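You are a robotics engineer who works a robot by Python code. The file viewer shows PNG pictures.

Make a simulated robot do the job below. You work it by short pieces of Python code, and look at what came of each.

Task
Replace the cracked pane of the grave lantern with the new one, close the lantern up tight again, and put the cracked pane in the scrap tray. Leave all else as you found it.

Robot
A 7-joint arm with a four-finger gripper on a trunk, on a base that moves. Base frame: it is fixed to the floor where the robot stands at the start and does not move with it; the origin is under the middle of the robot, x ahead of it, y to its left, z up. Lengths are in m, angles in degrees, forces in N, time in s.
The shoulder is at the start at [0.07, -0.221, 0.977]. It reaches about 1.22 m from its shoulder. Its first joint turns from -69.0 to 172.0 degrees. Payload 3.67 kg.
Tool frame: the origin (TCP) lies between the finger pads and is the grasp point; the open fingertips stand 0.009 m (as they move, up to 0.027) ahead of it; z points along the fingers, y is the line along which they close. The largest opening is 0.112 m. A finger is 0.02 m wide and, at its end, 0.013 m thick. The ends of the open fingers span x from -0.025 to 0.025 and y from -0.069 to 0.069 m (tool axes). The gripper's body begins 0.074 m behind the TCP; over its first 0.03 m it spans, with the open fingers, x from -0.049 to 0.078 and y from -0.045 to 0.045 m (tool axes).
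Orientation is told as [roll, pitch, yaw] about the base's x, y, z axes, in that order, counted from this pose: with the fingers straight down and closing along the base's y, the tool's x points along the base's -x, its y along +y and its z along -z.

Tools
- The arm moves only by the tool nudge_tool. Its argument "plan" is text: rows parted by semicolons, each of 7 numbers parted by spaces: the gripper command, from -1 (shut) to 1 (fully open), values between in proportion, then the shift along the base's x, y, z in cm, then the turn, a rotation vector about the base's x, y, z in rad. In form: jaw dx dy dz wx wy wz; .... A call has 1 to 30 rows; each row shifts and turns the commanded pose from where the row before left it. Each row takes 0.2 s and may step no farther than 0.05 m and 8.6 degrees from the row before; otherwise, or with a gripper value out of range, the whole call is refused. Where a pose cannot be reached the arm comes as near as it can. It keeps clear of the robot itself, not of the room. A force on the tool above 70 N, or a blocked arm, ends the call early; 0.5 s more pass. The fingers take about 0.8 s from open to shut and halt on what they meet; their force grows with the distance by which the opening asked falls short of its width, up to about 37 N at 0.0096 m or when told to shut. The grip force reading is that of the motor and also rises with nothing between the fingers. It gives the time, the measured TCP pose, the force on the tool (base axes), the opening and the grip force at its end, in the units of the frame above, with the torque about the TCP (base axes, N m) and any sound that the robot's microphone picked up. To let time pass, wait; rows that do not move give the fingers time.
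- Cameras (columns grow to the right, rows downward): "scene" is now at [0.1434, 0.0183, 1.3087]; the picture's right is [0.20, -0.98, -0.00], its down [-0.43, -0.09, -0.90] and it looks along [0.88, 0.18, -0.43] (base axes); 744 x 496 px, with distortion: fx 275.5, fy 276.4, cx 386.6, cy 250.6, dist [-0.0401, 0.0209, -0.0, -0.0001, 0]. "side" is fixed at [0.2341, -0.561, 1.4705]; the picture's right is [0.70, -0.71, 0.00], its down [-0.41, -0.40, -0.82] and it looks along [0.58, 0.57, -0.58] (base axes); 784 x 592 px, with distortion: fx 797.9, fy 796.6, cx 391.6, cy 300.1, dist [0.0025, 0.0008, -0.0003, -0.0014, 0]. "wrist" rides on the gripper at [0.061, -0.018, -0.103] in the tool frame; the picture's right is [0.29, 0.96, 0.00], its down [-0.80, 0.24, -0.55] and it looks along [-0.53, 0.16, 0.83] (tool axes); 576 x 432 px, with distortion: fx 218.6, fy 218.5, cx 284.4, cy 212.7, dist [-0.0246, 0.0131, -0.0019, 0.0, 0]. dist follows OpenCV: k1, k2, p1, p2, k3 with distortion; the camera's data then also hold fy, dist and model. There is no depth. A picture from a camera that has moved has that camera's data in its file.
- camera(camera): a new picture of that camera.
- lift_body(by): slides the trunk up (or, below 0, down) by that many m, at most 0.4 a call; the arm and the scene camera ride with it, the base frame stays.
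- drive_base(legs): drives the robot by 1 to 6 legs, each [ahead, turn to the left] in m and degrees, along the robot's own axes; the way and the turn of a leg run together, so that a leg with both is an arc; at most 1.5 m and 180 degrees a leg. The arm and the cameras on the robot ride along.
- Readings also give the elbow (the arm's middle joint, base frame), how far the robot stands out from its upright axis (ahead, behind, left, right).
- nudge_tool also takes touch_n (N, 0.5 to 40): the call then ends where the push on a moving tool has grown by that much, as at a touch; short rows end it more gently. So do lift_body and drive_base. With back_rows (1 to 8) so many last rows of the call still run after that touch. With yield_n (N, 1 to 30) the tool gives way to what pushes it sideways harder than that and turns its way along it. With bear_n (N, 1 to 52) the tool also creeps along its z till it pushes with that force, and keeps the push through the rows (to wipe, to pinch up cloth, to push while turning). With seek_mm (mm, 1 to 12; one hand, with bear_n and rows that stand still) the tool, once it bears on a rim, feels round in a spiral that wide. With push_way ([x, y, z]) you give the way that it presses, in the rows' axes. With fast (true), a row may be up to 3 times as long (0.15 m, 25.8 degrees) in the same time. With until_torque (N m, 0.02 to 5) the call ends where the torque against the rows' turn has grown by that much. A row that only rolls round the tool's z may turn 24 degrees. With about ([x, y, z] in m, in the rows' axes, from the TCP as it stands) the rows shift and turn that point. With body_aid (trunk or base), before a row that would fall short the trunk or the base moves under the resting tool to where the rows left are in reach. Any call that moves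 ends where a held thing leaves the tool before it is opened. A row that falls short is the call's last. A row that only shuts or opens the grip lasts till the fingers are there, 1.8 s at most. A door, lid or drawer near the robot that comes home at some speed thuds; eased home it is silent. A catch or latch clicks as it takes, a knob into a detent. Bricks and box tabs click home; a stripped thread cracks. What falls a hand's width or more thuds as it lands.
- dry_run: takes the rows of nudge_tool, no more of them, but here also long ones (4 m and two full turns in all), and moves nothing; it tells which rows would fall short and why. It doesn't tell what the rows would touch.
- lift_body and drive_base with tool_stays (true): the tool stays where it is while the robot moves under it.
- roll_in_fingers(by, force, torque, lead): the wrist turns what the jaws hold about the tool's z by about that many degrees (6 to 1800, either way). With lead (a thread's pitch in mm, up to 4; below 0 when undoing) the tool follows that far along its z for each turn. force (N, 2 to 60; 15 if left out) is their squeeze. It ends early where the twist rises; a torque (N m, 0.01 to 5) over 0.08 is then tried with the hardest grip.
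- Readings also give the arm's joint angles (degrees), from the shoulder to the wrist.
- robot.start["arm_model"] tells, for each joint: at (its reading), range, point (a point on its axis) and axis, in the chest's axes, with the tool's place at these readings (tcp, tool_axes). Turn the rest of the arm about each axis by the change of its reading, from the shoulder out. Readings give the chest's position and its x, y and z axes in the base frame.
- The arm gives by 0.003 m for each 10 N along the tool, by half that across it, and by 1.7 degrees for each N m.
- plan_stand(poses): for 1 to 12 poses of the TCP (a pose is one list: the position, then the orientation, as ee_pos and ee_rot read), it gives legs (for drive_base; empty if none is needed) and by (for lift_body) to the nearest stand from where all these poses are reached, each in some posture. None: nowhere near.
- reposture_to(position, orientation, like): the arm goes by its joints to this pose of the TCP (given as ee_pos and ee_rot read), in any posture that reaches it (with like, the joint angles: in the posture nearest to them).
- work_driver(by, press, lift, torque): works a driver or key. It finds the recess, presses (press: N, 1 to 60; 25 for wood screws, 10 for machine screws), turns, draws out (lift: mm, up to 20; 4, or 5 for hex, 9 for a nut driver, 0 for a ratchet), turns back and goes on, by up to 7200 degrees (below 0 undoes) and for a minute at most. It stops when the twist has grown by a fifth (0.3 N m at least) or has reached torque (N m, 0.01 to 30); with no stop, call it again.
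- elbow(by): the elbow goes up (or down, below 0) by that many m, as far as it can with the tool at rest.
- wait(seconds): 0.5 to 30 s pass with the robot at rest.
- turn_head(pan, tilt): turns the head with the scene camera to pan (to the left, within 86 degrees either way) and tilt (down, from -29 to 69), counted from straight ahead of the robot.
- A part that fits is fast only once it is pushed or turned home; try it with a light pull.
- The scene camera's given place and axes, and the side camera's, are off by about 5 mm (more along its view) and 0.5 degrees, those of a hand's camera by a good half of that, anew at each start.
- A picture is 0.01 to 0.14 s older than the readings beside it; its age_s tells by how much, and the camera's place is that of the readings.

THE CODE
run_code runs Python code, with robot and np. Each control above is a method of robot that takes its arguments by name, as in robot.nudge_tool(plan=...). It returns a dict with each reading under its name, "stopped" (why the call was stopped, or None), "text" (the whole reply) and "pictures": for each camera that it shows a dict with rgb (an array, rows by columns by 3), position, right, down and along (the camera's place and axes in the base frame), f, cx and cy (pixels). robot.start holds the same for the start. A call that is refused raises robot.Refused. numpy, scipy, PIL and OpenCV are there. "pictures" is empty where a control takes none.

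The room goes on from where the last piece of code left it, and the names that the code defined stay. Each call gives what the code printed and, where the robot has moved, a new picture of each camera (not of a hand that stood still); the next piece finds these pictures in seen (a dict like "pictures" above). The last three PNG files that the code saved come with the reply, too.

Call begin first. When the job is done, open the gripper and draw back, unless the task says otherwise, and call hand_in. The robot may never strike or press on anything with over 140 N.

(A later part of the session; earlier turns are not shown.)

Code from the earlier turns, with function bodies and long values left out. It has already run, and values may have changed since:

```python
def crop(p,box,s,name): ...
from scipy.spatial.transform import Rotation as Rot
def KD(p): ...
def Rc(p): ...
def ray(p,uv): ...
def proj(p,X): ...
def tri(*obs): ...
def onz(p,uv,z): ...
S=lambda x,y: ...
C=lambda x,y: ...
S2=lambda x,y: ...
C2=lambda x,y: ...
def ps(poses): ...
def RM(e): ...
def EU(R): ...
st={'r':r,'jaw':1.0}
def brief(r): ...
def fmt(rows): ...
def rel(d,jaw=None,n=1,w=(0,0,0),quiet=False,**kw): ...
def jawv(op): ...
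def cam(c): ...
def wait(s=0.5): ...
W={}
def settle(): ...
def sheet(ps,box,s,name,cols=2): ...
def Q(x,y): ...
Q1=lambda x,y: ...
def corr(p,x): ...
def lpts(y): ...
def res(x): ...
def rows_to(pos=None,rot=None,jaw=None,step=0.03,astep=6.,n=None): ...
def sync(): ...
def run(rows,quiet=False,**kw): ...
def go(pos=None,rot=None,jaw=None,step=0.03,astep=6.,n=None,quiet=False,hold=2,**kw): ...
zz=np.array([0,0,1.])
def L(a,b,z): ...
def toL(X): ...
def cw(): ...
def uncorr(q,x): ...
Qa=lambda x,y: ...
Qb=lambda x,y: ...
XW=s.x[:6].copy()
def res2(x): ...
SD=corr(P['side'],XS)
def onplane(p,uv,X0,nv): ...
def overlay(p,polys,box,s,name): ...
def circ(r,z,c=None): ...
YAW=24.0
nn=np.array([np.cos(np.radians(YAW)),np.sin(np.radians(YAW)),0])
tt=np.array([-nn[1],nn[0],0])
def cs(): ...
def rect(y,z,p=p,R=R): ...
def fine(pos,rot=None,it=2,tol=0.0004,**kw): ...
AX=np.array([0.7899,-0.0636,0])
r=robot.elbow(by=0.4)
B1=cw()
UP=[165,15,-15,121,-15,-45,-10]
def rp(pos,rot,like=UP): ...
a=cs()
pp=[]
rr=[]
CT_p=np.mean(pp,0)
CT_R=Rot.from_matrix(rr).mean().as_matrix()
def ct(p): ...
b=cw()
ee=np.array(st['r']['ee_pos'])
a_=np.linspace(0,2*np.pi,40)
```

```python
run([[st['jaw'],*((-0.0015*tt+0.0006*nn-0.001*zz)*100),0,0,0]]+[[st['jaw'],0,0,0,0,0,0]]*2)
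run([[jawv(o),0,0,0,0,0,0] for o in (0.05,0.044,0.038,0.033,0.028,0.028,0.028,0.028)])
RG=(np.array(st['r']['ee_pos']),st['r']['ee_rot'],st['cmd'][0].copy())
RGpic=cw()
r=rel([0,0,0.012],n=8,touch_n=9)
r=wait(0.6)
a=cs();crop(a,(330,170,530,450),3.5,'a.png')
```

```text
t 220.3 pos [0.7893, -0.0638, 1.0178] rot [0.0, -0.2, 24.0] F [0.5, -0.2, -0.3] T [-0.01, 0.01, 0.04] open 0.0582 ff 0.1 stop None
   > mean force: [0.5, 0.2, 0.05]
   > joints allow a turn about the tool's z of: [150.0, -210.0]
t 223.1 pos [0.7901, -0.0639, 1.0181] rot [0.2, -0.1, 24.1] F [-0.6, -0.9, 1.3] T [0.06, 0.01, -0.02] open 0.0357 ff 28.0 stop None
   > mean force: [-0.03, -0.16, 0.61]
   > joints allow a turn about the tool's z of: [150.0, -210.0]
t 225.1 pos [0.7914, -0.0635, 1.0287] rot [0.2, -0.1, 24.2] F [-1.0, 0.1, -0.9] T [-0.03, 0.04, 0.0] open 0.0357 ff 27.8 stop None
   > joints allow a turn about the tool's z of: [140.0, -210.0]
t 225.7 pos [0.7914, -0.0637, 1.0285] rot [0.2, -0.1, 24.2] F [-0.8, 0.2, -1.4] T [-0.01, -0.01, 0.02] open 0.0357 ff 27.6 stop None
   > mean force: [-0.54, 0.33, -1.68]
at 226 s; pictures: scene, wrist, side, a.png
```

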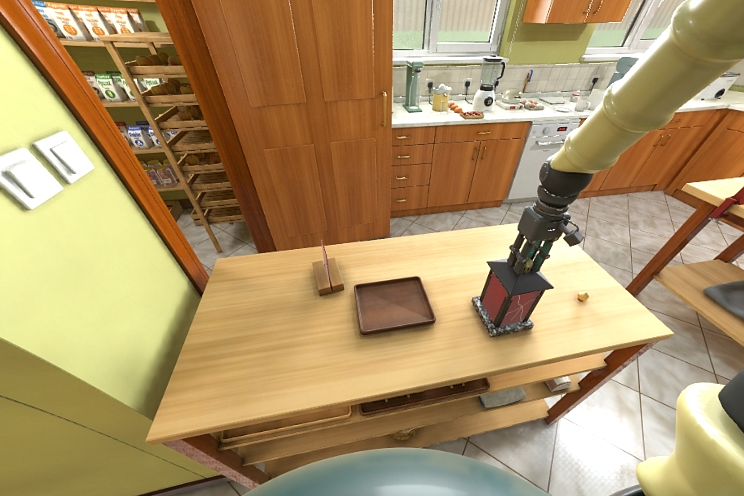

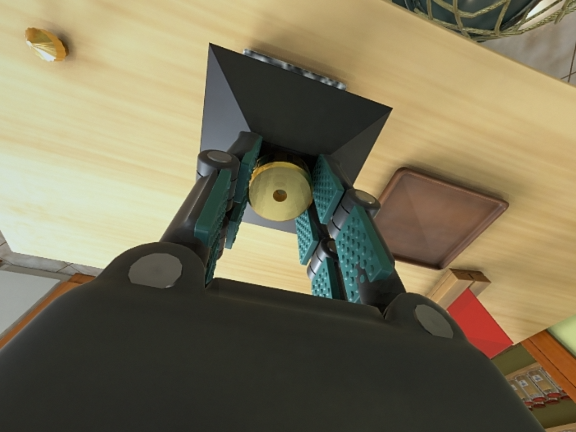

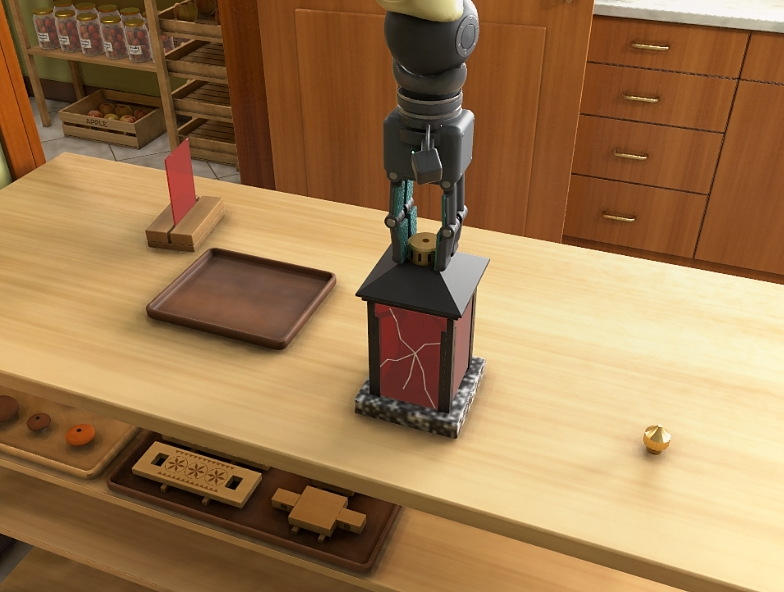

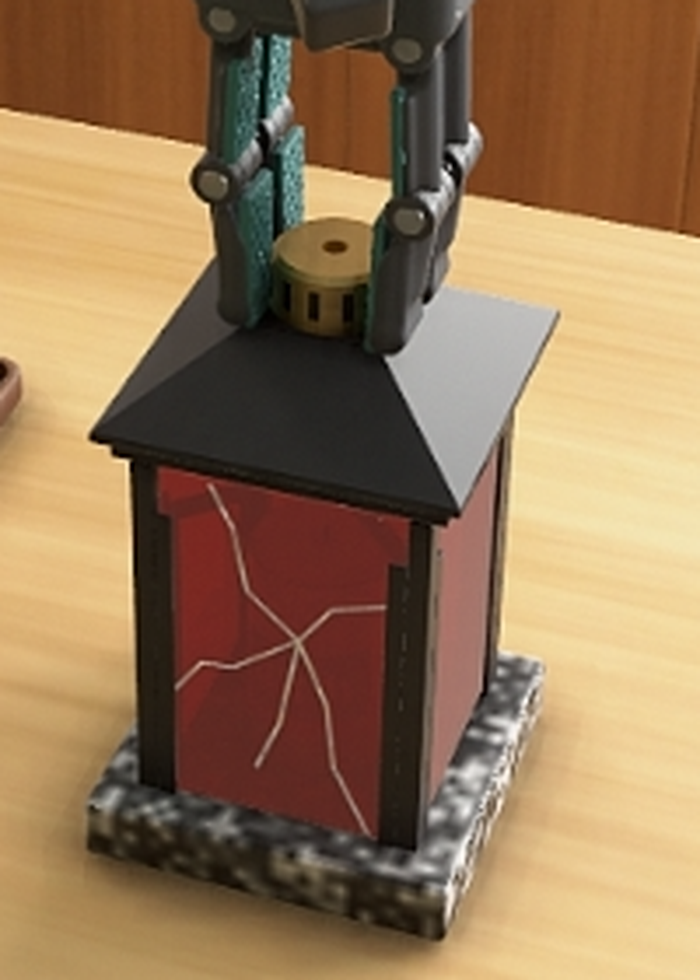

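```python
r=rel([0,0,0.03],n=10,touch_n=5)
if not r['stopped']:
    r=rel([0,0,0.06],n=10,touch_n=5)
a=cs();crop(a,(330,130,530,410),3.5,'a.png')
```

```text
t 228.2 pos [0.7894, -0.0656, 1.0588] rot [0.2, -0.1, 24.2] F [-0.3, 0.0, -3.1] T [0.01, 0.01, -0.02] open 0.0357 ff 28.2 stop None
   > joints allow a turn about the tool's z of: [130.0, -210.0]
t 231.2 pos [0.7911, -0.0647, 1.1193] rot [0.2, -0.1, 24.2] F [-0.9, 0.6, -2.2] T [-0.01, -0.03, 0.03] open 0.0357 ff 27.4 stop None
   > joints allow a turn about the tool's z of: [110.0, -160.0]
at 231 s; pictures: scene, wrist, side, a.png
```

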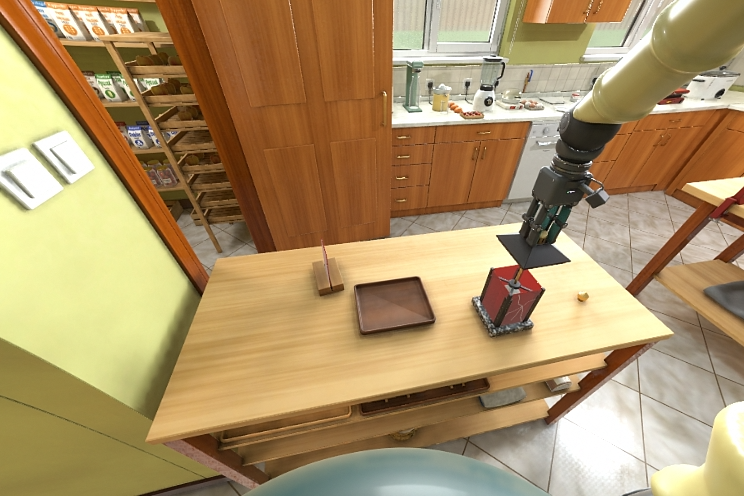

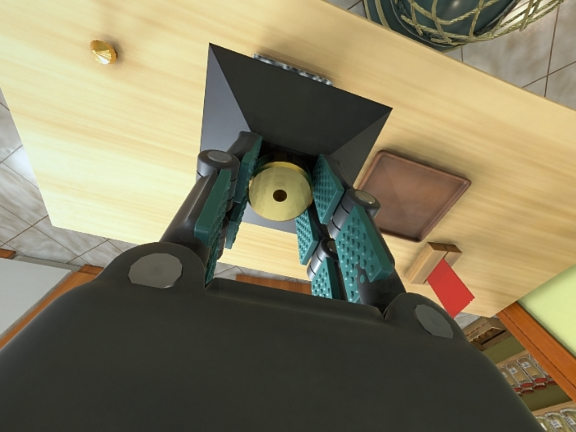

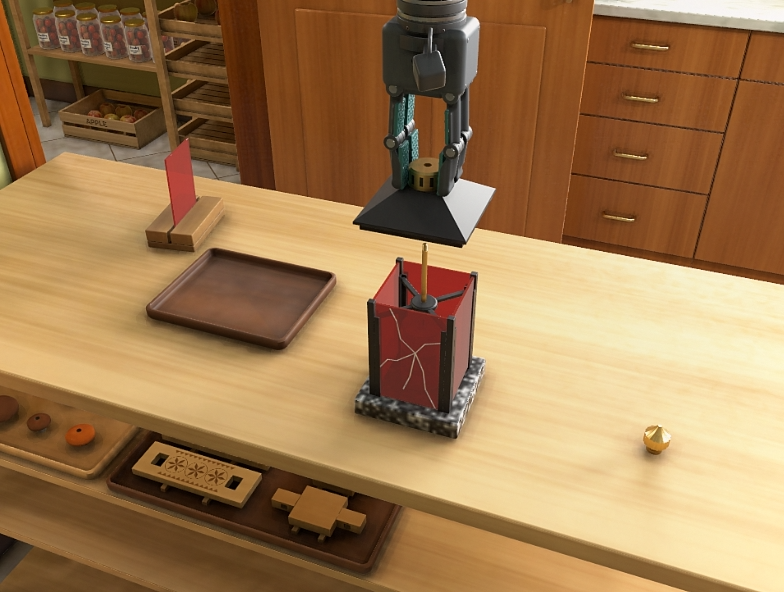

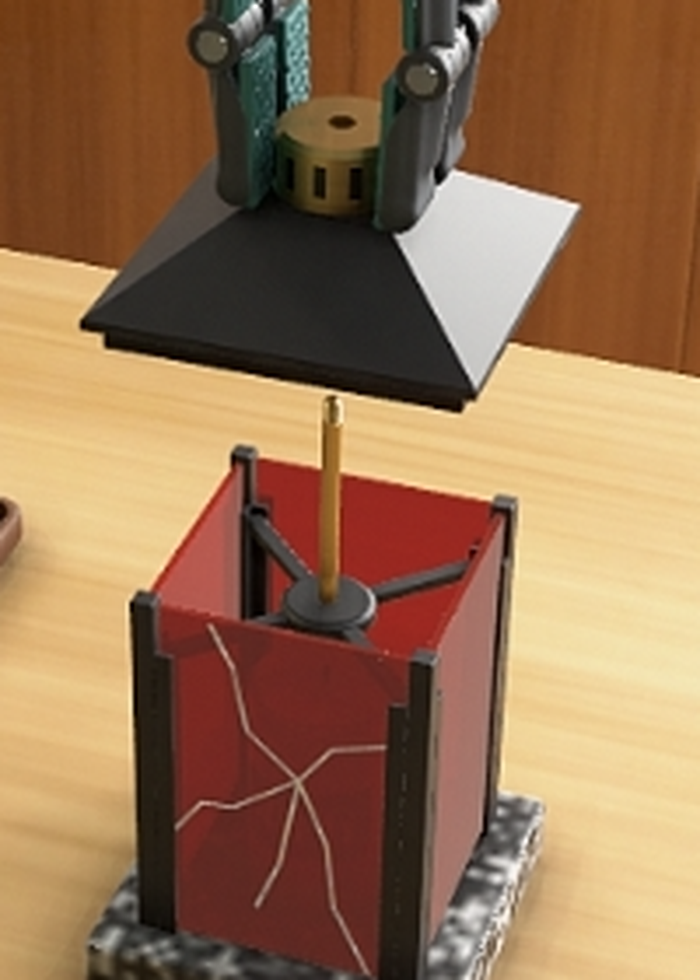

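```python
RP=L(0.12,-0.17,0)
go(RP+1.12*zz,quiet=True,hold=0)
go(RP+0.885*zz); print(st['r']['joint angles'],st['r']['elbow'])
r=rel([0,0,-0.032],n=16,touch_n=3)
def seat(target=1.0,step=0.0004,nmax=6):
    for i in range(nmax):
        r=run([[st['jaw'],0,0,0,0,0,0]]*3,quiet=True)
        print(r['ee_pos'],r['mean force'])
        if r['mean force'][2]>target: break
        run([[st['jaw'],0,0,-step*100,0,0,0]],quiet=True)
seat(0.3)
```

```text
t 235.8 pos [0.9687, -0.1702, 0.8854] rot [0.2, -0.2, 24.2] F [-0.1, -0.9, -0.3] T [0.01, 0.01, -0.03] open 0.0357 ff 28.6 stop None
   > mean force: [0.32, -0.01, -2.29]
   > joints allow a turn about the tool's z of: [250.0, -180.0]
[136.1, 27.7, -18.2, 95.7, -10.0, -34.5, -26.1] [0.6675, -0.155, 1.4812]
t 238.7 pos [0.9687, -0.1716, 0.8636] rot [0.2, -0.1, 24.1] F [0.4, 0.1, -0.8] T [0.05, 0.07, 0.01] open 0.0357 ff 28.2 stop stopped in row 12: the force on the tool changed by as much as was asked; the commanded pose now lies on the row's line, as far along as the tool got
   > joints allow a turn about the tool's z of: [250.0, -180.0]
   > stopped in row 12: the force on the tool changed by as much as was asked; the commanded pose now lies on the row's line, as far along as the tool got
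[0.9685, -0.1715, 0.8636] [-0.23, -0.29, -1.38]
[0.9685, -0.1715, 0.8636] [-0.05, -0.24, -0.89]
[0.9689, -0.1719, 0.8636] [-0.7, 0.62, 1.63]
at 242 s; pictures: scene, wrist, side
```

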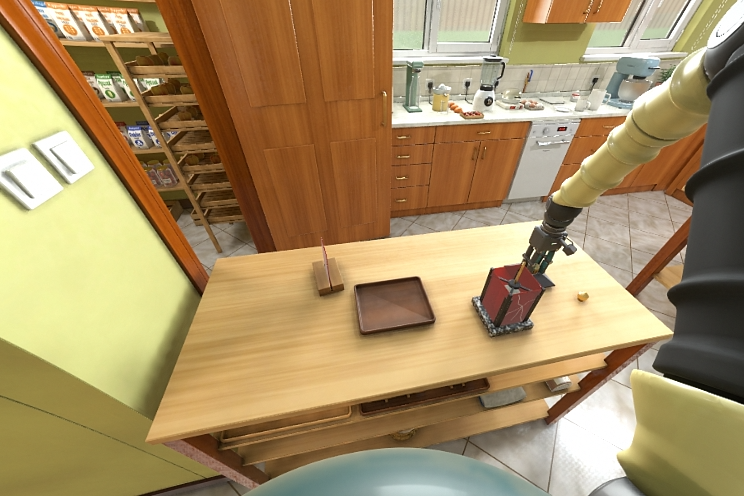

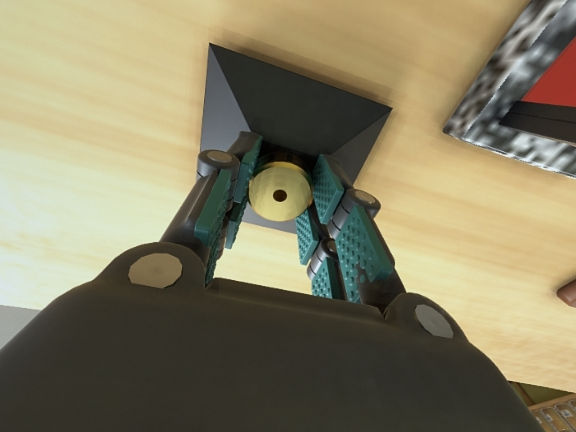

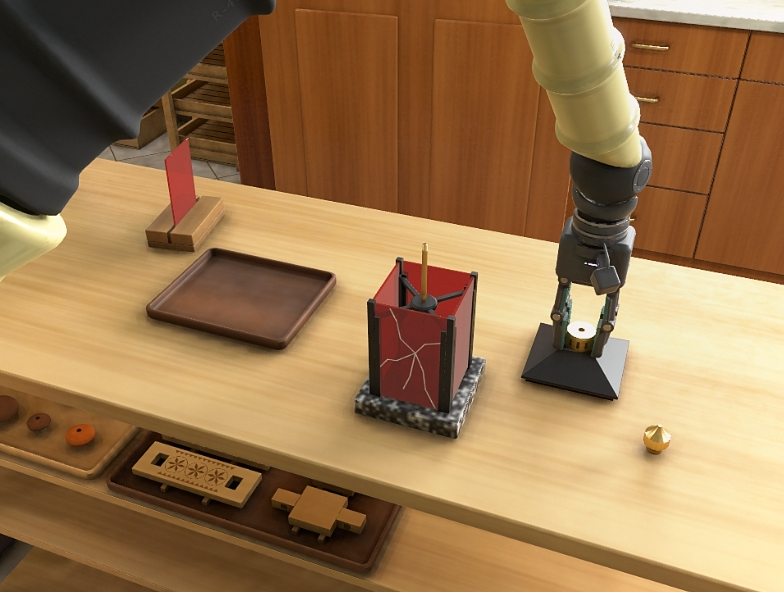

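```python
RPG=(np.array(st['r']['ee_pos']),st['r']['ee_rot'])
run([[jawv(o),0,0,0,0,0,0] for o in (0.032,0.036,0.04,0.045,0.052,0.058,0.058)],quiet=True)
rel([0,0,0.05],n=5,quiet=True)
go(RP+1.10*zz,quiet=True,hold=0)
go(L(0,0,1.10),[0,0,YAW],jaw=1,quiet=True,hold=0)
go(L(0.0,0,1.035),[0,0,YAW]); print(st['r']['joint angles'])
V={}
V[0]=cw();crop(V[0],(190,40,390,240),5,'a.png')
go(L(-0.045,0,1.06),[0,0,YAW],quiet=True,hold=0)
go(L(-0.045,0,1.06),[0,0,YAW-90],jaw=jawv(0.05),quiet=True,hold=0)
go(L(-0.045,0,1.02)); print(st['r']['joint angles'])
V[1]=cw();crop(V[1],(210,40,410,240),5,'b.png')
```

```text
t 251.8 pos [0.7903, -0.0612, 1.0358] rot [0.0, 0.2, 24.2] F [0.8, 0.3, -0.6] T [0.0, 0.0, 0.0] open 0.1117 ff 0.0 stop None
   > mean force: [0.3, 0.09, -0.48]
   > joints allow a turn about the tool's z of: [140.0, -210.0]
[159.5, 12.1, -19.6, 123.4, -7.1, -33.6, -18.8]
t 257.4 pos [0.7485, -0.0802, 1.0198] rot [-0.2, 0.1, -65.8] F [0.6, -0.2, -0.1] T [-0.01, 0.05, -0.02] open 0.0495 ff 0.1 stop None
   > mean force: [-0.11, 0.0, -0.58]
   > joints allow a turn about the tool's z of: [60.0, -280.0]
[153.3, -3.2, -31.5, 129.2, 30.4, -32.9, 34.1]
at 257 s; pictures: scene, wrist, side, a.png, b.png
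```

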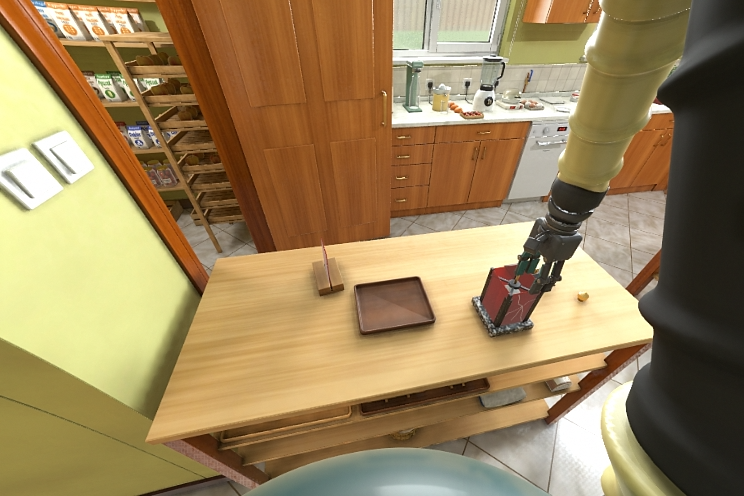

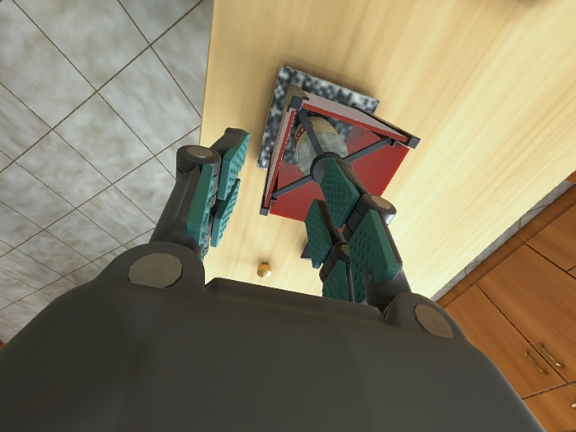

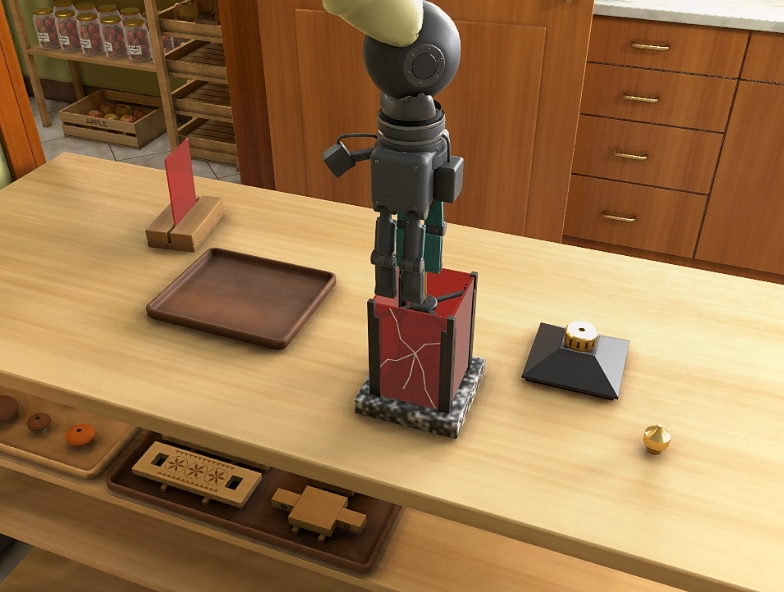

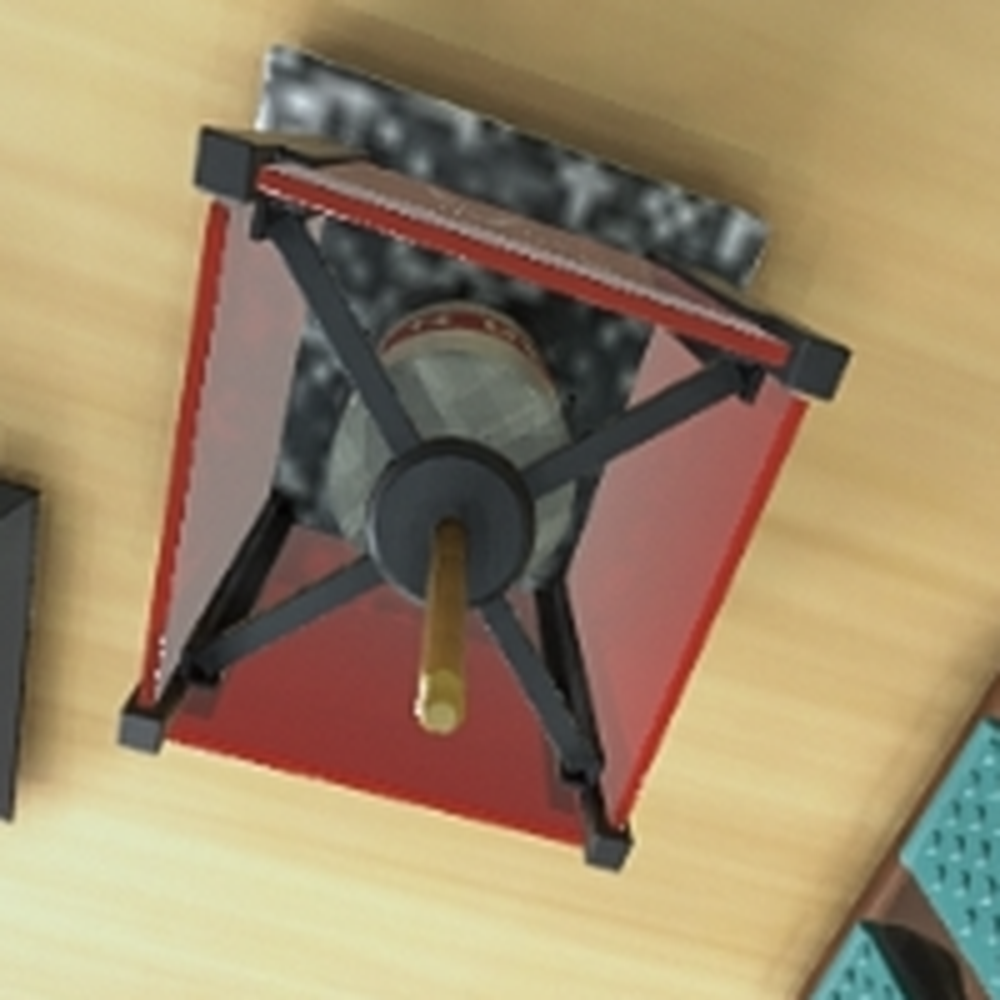

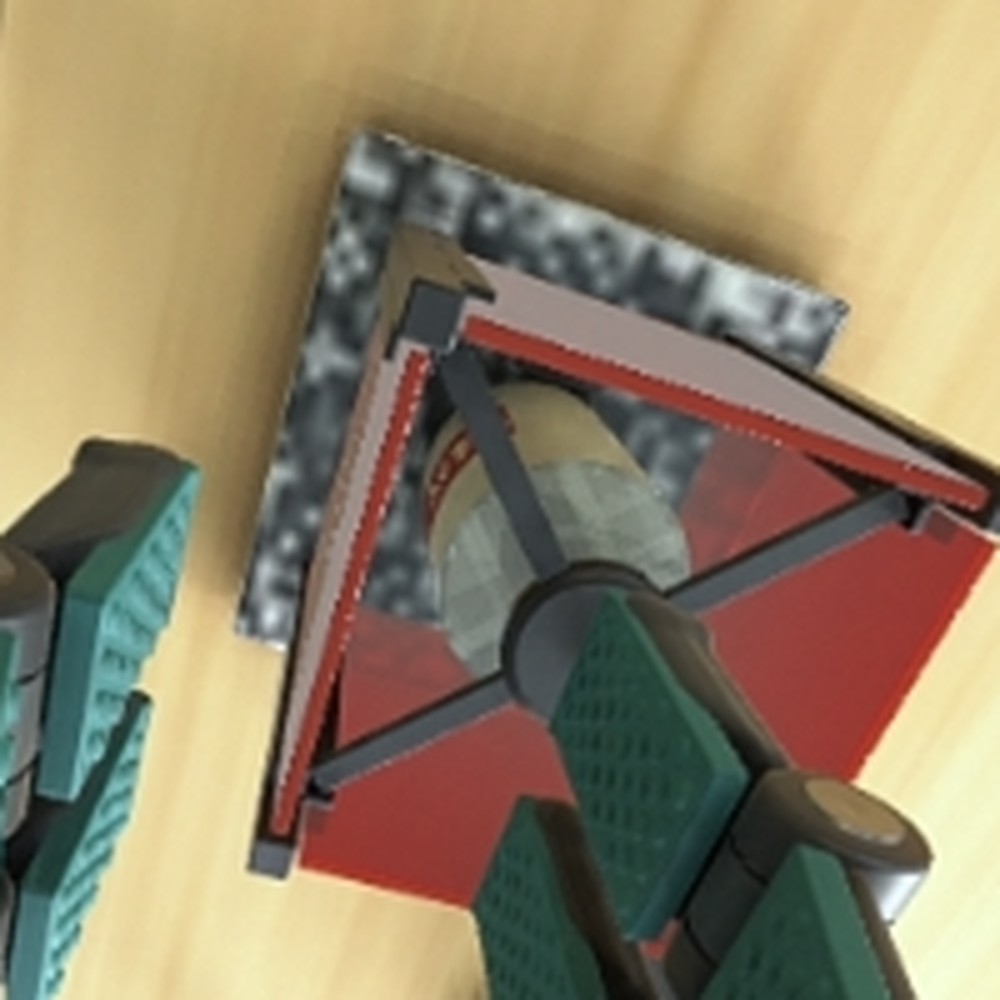

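```python
run([[jawv(0.022),0,0,0,0,0,0]]*3,quiet=True)
a0=lambda x,y:(190+x/5-.5,40+y/5-.5)
a1=lambda x,y:(210+x/5-.5,40+y/5-.5)
s3=lambda x,y:(330+x/3.5-.5,130+y/3.5-.5)
for n,o in [('post FR',[(V[0],a0(225.5,163)),(V[1],a1(270,857)),(SD,s3(424,654))]),('post FL',[(V[0],a0(817,367)),(V[1],a1(432,316)),(SD,s3(145,596))]),
 ('post BL',[(V[0],a0(607,847)),(SD,s3(243,451))]),('post BR',[(V[0],a0(142,728)),(SD,s3(505,500))]),
 ('pane R',[(V[0],a0(259,180)),(V[1],a1(280,835)),(SD,s3(411,659))]),('pane L',[(V[0],a0(790,355)),(V[1],a1(420,353)),(SD,s3(160,607))]),
 ('stud top',[(V[0],a0(442,716)),(SD,s3(332,399))]),('stud base',[(V[0],a0(452,532)),(SD,s3(330,600))]),
 ('cross FL end',[(V[0],a0(745,375)),(V[1],a1(452,362))]),('cross FR end',[(V[0],a0(275,222)),(V[1],a1(318,780))])]:
    X,e=tri(*o);print(n,toL(X),e)
for n,uv in [('FR outer corner',(203,126)),('FR',(256,142)),('FR',(248,200)),('FR',(195,184)),('FL',(802,332)),('FL',(851,347)),('FL',(832,402)),('FL',(785,386))]:
    print(n,toL(onz(V[0],a0(*uv),0.957)))
crop(V[0],(222,58,272,98),20,'a.png');crop(V[0],(315,88,365,128),20,'b.png');crop(V[1],(275,80,325,130),20,'c.png')
```

```text
post FR [-0.0459 -0.0451  0.9576] [0.0008, 0.0015, 0.0011]
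post FL [-0.046   0.0456  0.9579] [0.0013, 0.0012, 0.0007]
post BL [0.0419 0.044  0.9603] [0.0005, 0.0005]
post BR [ 0.0435 -0.0459  0.9592] [0.0007, 0.0007]
pane R [-0.0453 -0.0412  0.9547] [0.0004, 0.0008, 0.0007]
pane L [-0.0461  0.0408  0.9552] [0.0007, 0.0008, 0.0006]
stud top [-8.0000e-04 -3.0000e-04  1.0144e+00] [0.0001, 0.0001]
stud base [-5.000e-04 -6.000e-04  9.378e-01] [0.0003, 0.0003]
cross FL end [-0.04    0.0396  0.9378] [0.0004, 0.0004]
cross FR end [-0.0389 -0.0419  0.9285] [0.0004, 0.0004]
FR outer corner [-0.0496 -0.0496  0.957 ]
FR [-0.0499 -0.0424  0.957 ]
FR [-0.0428 -0.0421  0.957 ]
FR [-0.0425 -0.0496  0.957 ]
FL [-0.0501  0.0401  0.957 ]
FL [-0.0504  0.0481  0.957 ]
FL [-0.0425  0.0489  0.957 ]
FL [-0.0425  0.0409  0.957 ]
at 258 s; pictures: scene, wrist, side, a.png, b.png, c.png
```

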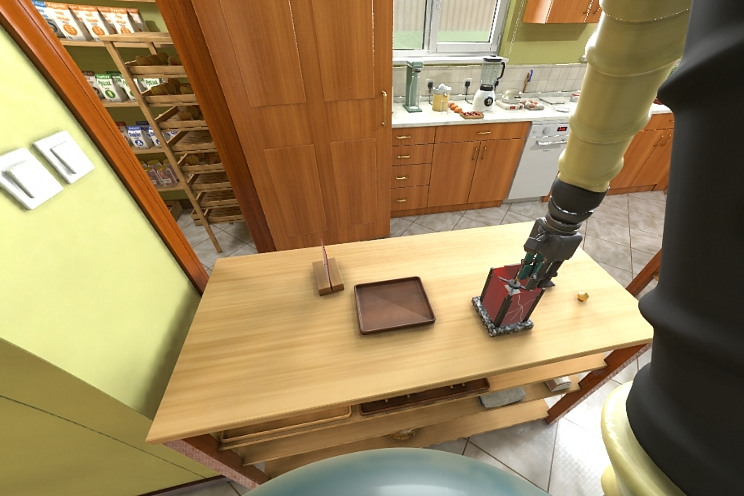

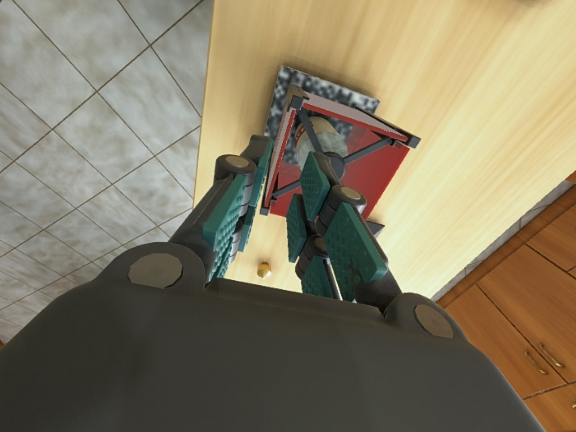

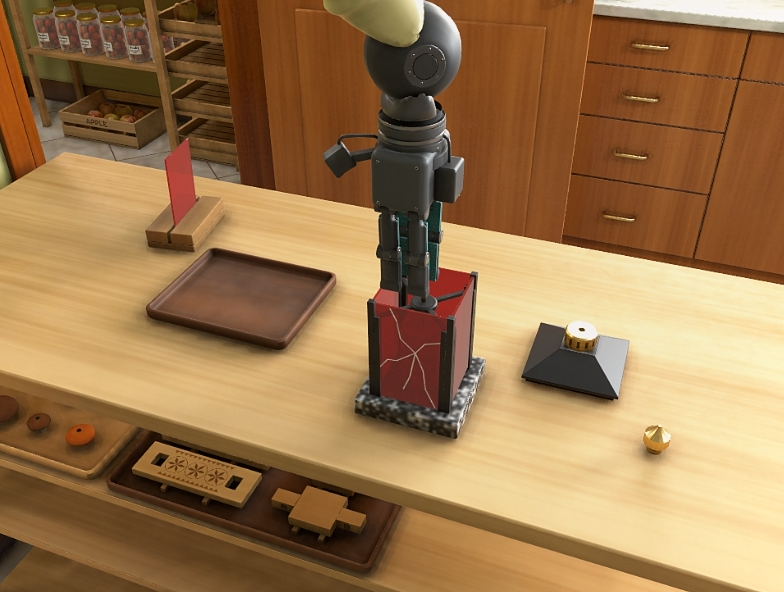

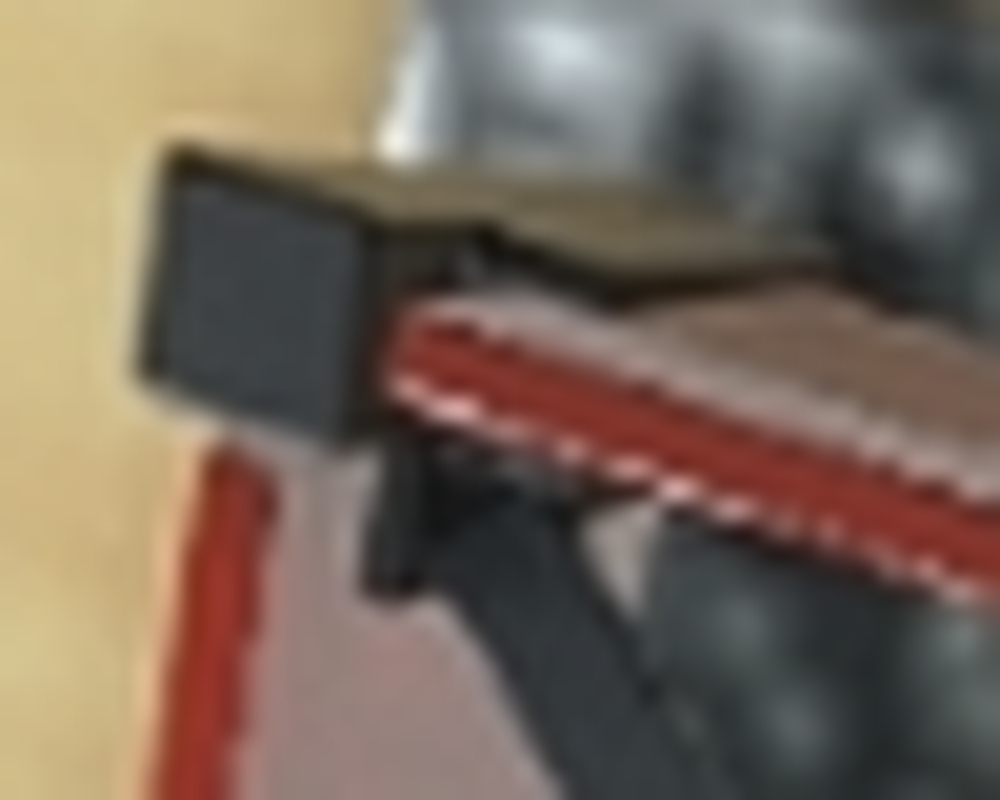

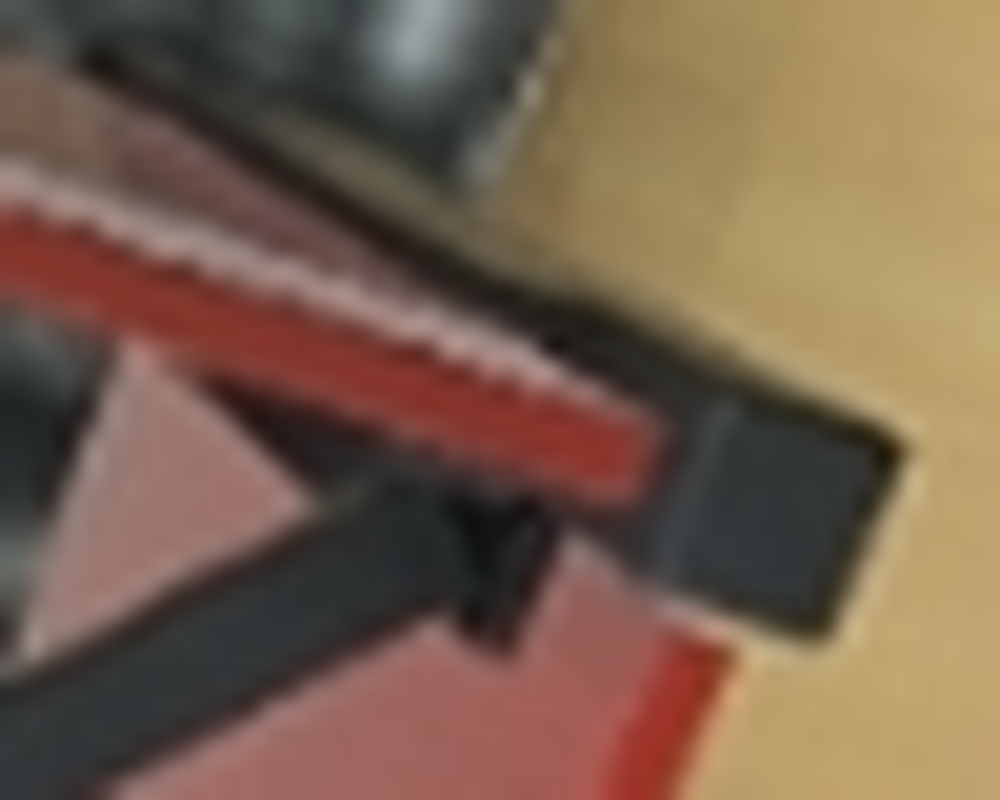

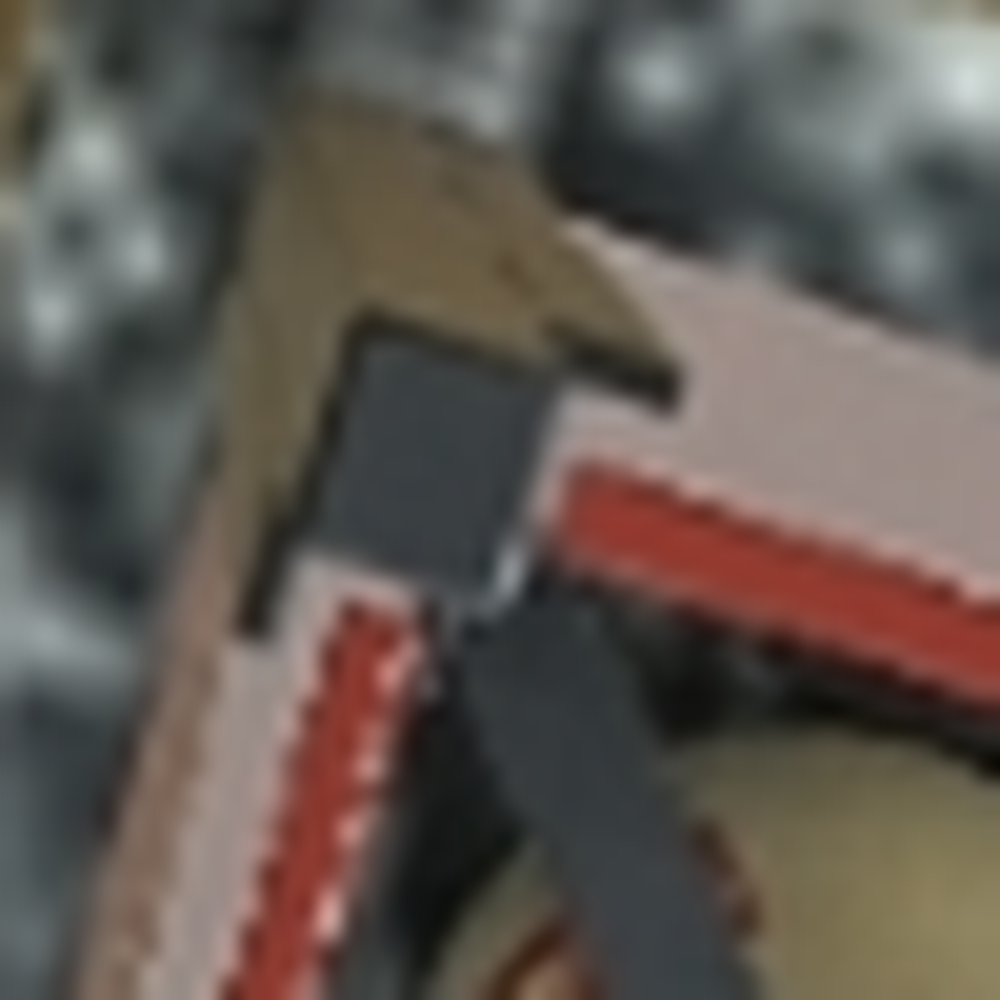

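```python
PY=YAW-90
go(L(-0.0457,0,0.99),step=0.01,quiet=True); fine(L(-0.0457,0,0.99),it=1,tol=0.0008)
go(L(-0.0457,0,0.9675)+ (st['cmd'][0]-L(-0.0457,0,0.99)),step=0.004,touch_n=3)
print(toL(st['r']['ee_pos']))
b=cw();V[2]=b
ez=st['r']['ee_pos'][2]-0.955
overlay(ct(b),[[[-.0405,-.0015,ez],[.0405,-.0015,ez],[.0405,.0015,ez],[-.0405,.0015,ez],[-.0405,-.0015,ez]]],(190,60,390,290),4.5,'a.png')
a=cs();crop(a,(340,230,500,390),5,'b.png')
```

```text
fine [-4.670e-02 -4.000e-04  9.906e-01] [-0.2, 0.1, -65.8] [0.9, 0.0, 0.7]
t 262.6 pos [0.7476, -0.0842, 0.9659] rot [-0.2, 0.1, -65.8] F [-0.6, 0.0, -0.2] T [-0.05, 0.03, -0.03] open 0.0213 ff 0.0 stop None
   > mean force: [-0.04, -0.09, 0.15]
   > joints allow a turn about the tool's z of: [100.0, -300.0]
[-0.0468 -0.0013  0.9659]
at 263 s; pictures: scene, wrist, side, a.png, b.png
```

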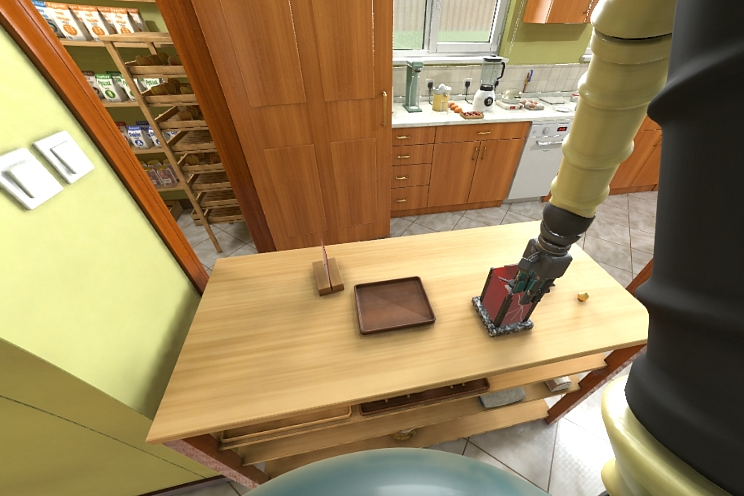

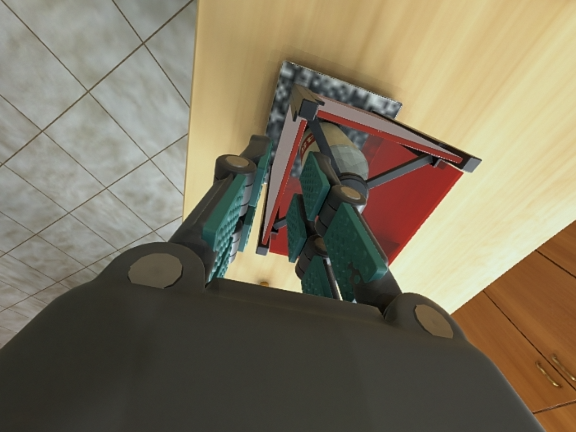

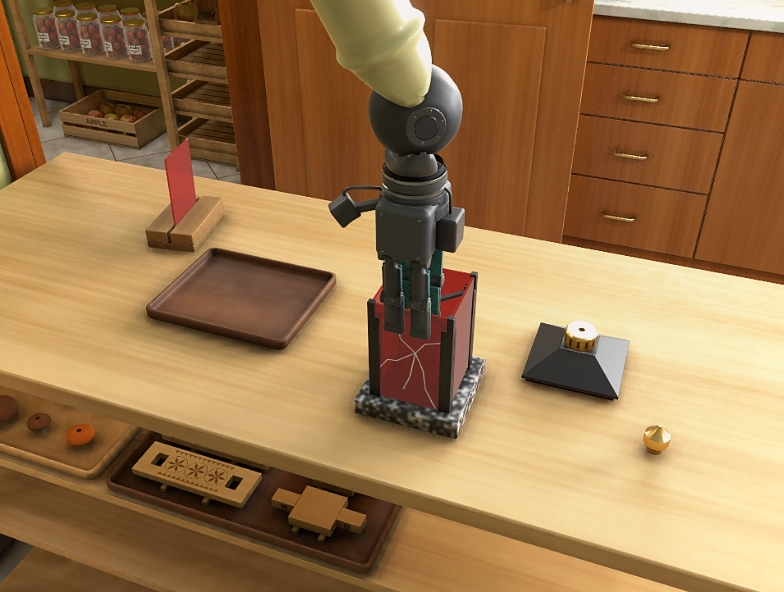

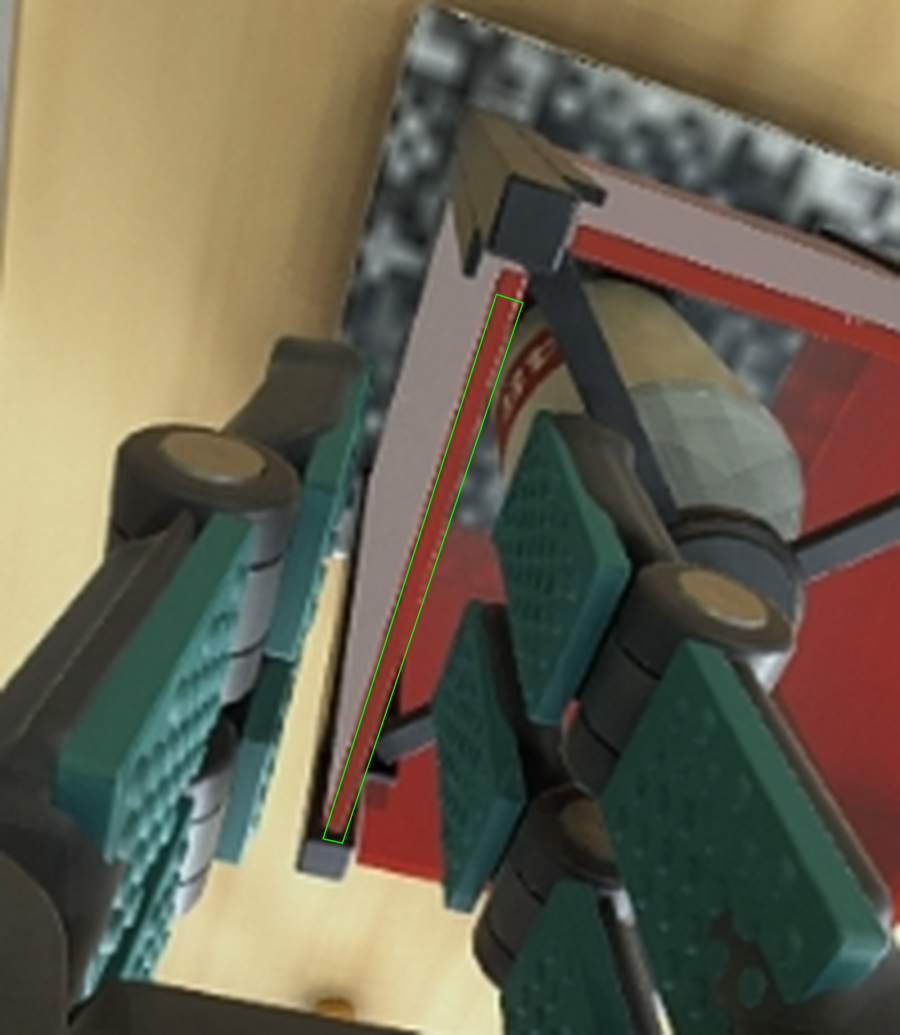

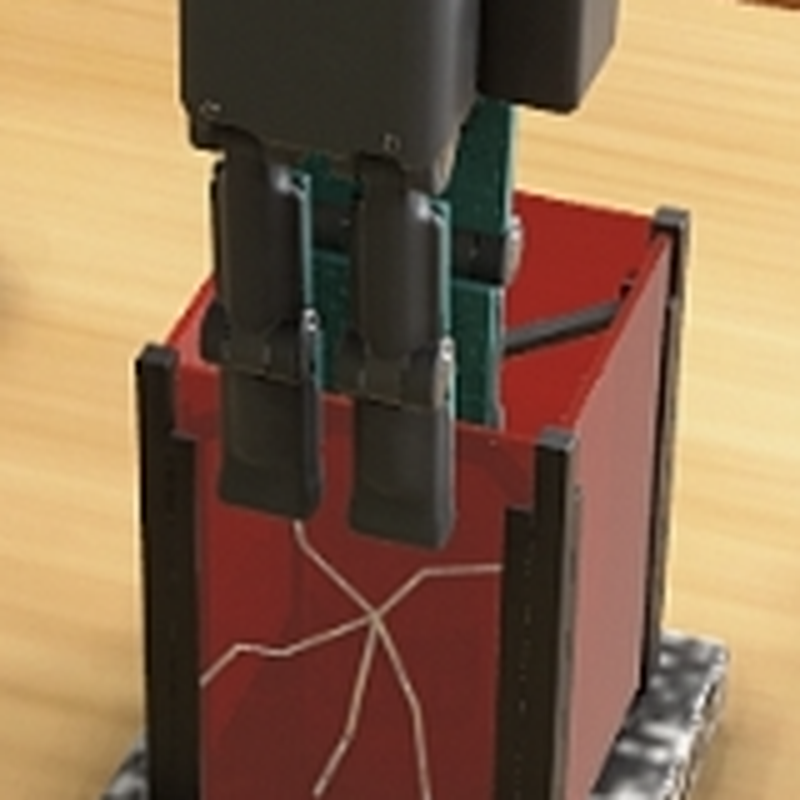

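```python
run([[st['jaw'],*(0.001*tt*100),0,0,0]]+[[jawv(o),0,0,0,0,0,0] for o in (0.016,0.012,0.008,0.005)],quiet=True)
run([[jawv(0.0005),0,0,0,0,0,0]]*4)
G1=(np.array(st['r']['ee_pos']),st['r']['ee_rot'],st['cmd'][0].copy());print(toL(G1[0]))
V[3]=cw();crop(V[3],(190,60,390,290),4.5,'a.png')
```

```text
t 265.8 pos [0.748, -0.0839, 0.9674] rot [-0.2, 0.2, -65.9] F [0.4, -0.3, 0.1] T [-0.02, 0.0, 0.0] open 0.0032 ff 33.5 stop None
   > mean force: [-0.03, 0.03, 0.04]
   > joints allow a turn about the tool's z of: [100.0, -300.0]
[-0.0463 -0.0012  0.9674]
at 266 s; pictures: scene, wrist, side, a.png
```

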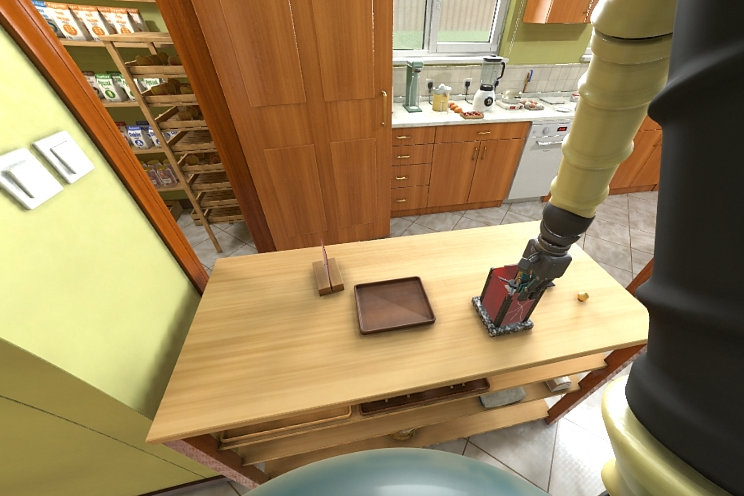

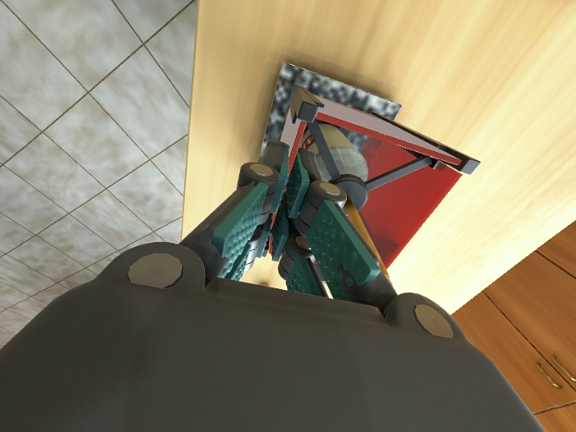

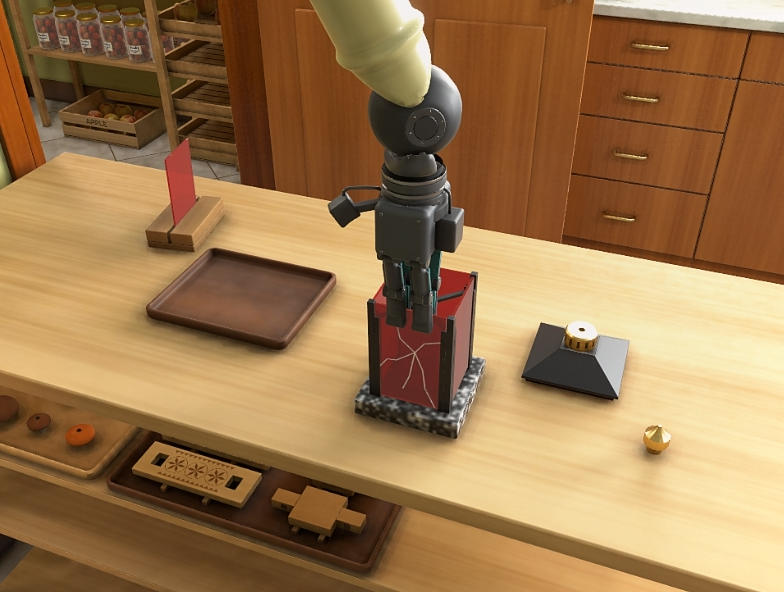

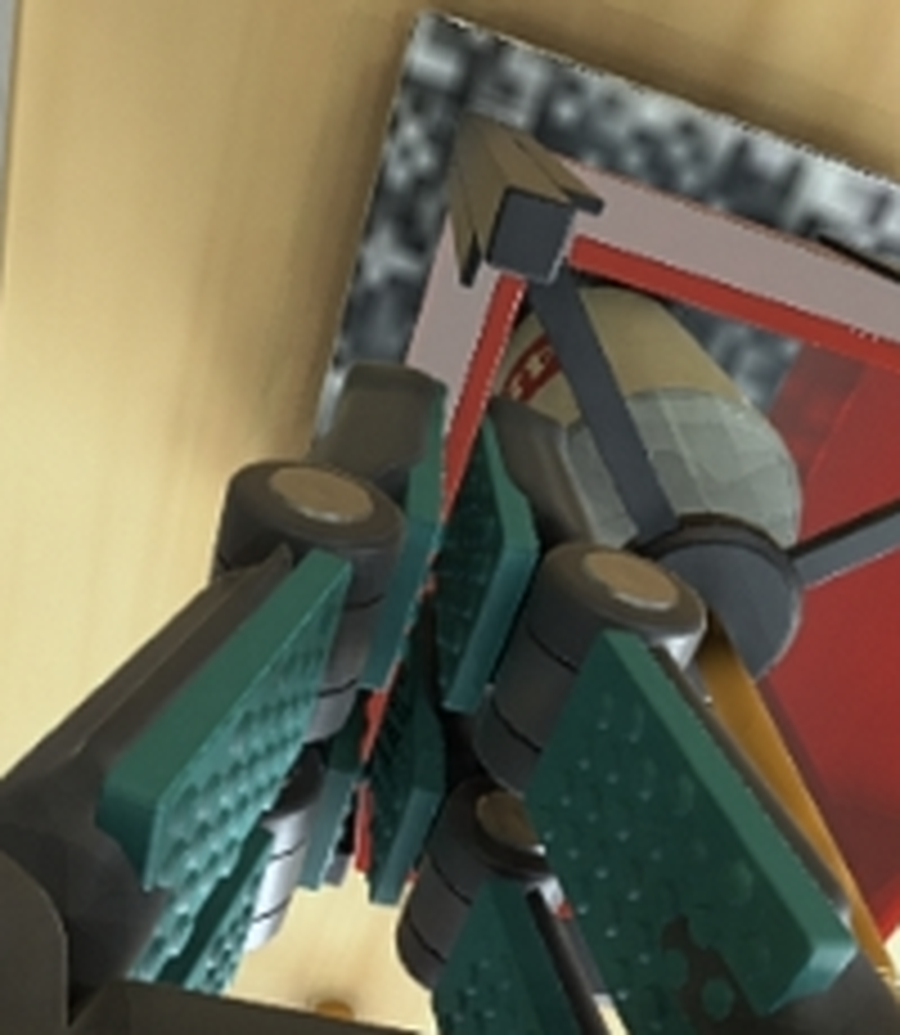

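```python
log=[];PO={}
for i,dz in enumerate([0.01,0.02,0.03,0.03,0.02]):
    r=run([[st['jaw'],0,0,dz*100/8,0,0,0]]*8+[[st['jaw'],0,0,0,0,0,0]]*3,quiet=True,touch_n=5)
    print(toL(r['ee_pos']),r['ee_rot'],r.get('mean force'),r['wrist_torque'],r['opening'],r['joint angles'])
    log.append((r['ee_pos'],r['ee_rot']))
    if r['stopped']: break
PO['w1']=cw();PO['s1']=cs()
crop(PO['w1'],(220,50,360,200),6,'a.png');crop(PO['s1'],(340,170,500,390),4.5,'b.png')
```

```text
[-0.0464 -0.0014  0.9756] [-0.2, 0.2, -65.9] [0.14, 0.09, -0.76] [0.0, -0.02, 0.0] 0.0032 [149.9, 0.8, -29.7, 129.6, 31.6, -27.1, 32.6]
[-4.780e-02 -1.000e-04  9.966e-01] [-0.2, 0.0, -65.8] [0.75, -1.88, -1.19] [-0.08, 0.01, 0.0] 0.0032 [151.5, -1.1, -30.5, 129.6, 30.9, -29.6, 33.3]
[-4.6100e-02 -5.0000e-04  1.0264e+00] [-0.2, 0.1, -65.9] [0.03, 0.07, -0.98] [0.03, 0.0, -0.01] 0.0032 [153.9, -3.1, -32.0, 129.1, 29.7, -33.6, 34.2]
[-0.0461 -0.0013  1.0574] [-0.2, 0.2, -65.9] [0.3, -0.06, -1.0] [0.03, 0.0, -0.02] 0.0032 [156.2, -5.1, -33.3, 128.4, 28.4, -37.6, 35.1]
[-4.6100e-02 -1.0000e-04  1.0763e+00] [-0.2, 0.1, -65.9] [0.14, -0.14, -0.66] [-0.01, 0.01, 0.02] 0.0032 [157.6, -6.4, -34.0, 127.8, 27.6, -40.1, 35.7]
at 278 s; pictures: scene, wrist, side, a.png, b.png
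```

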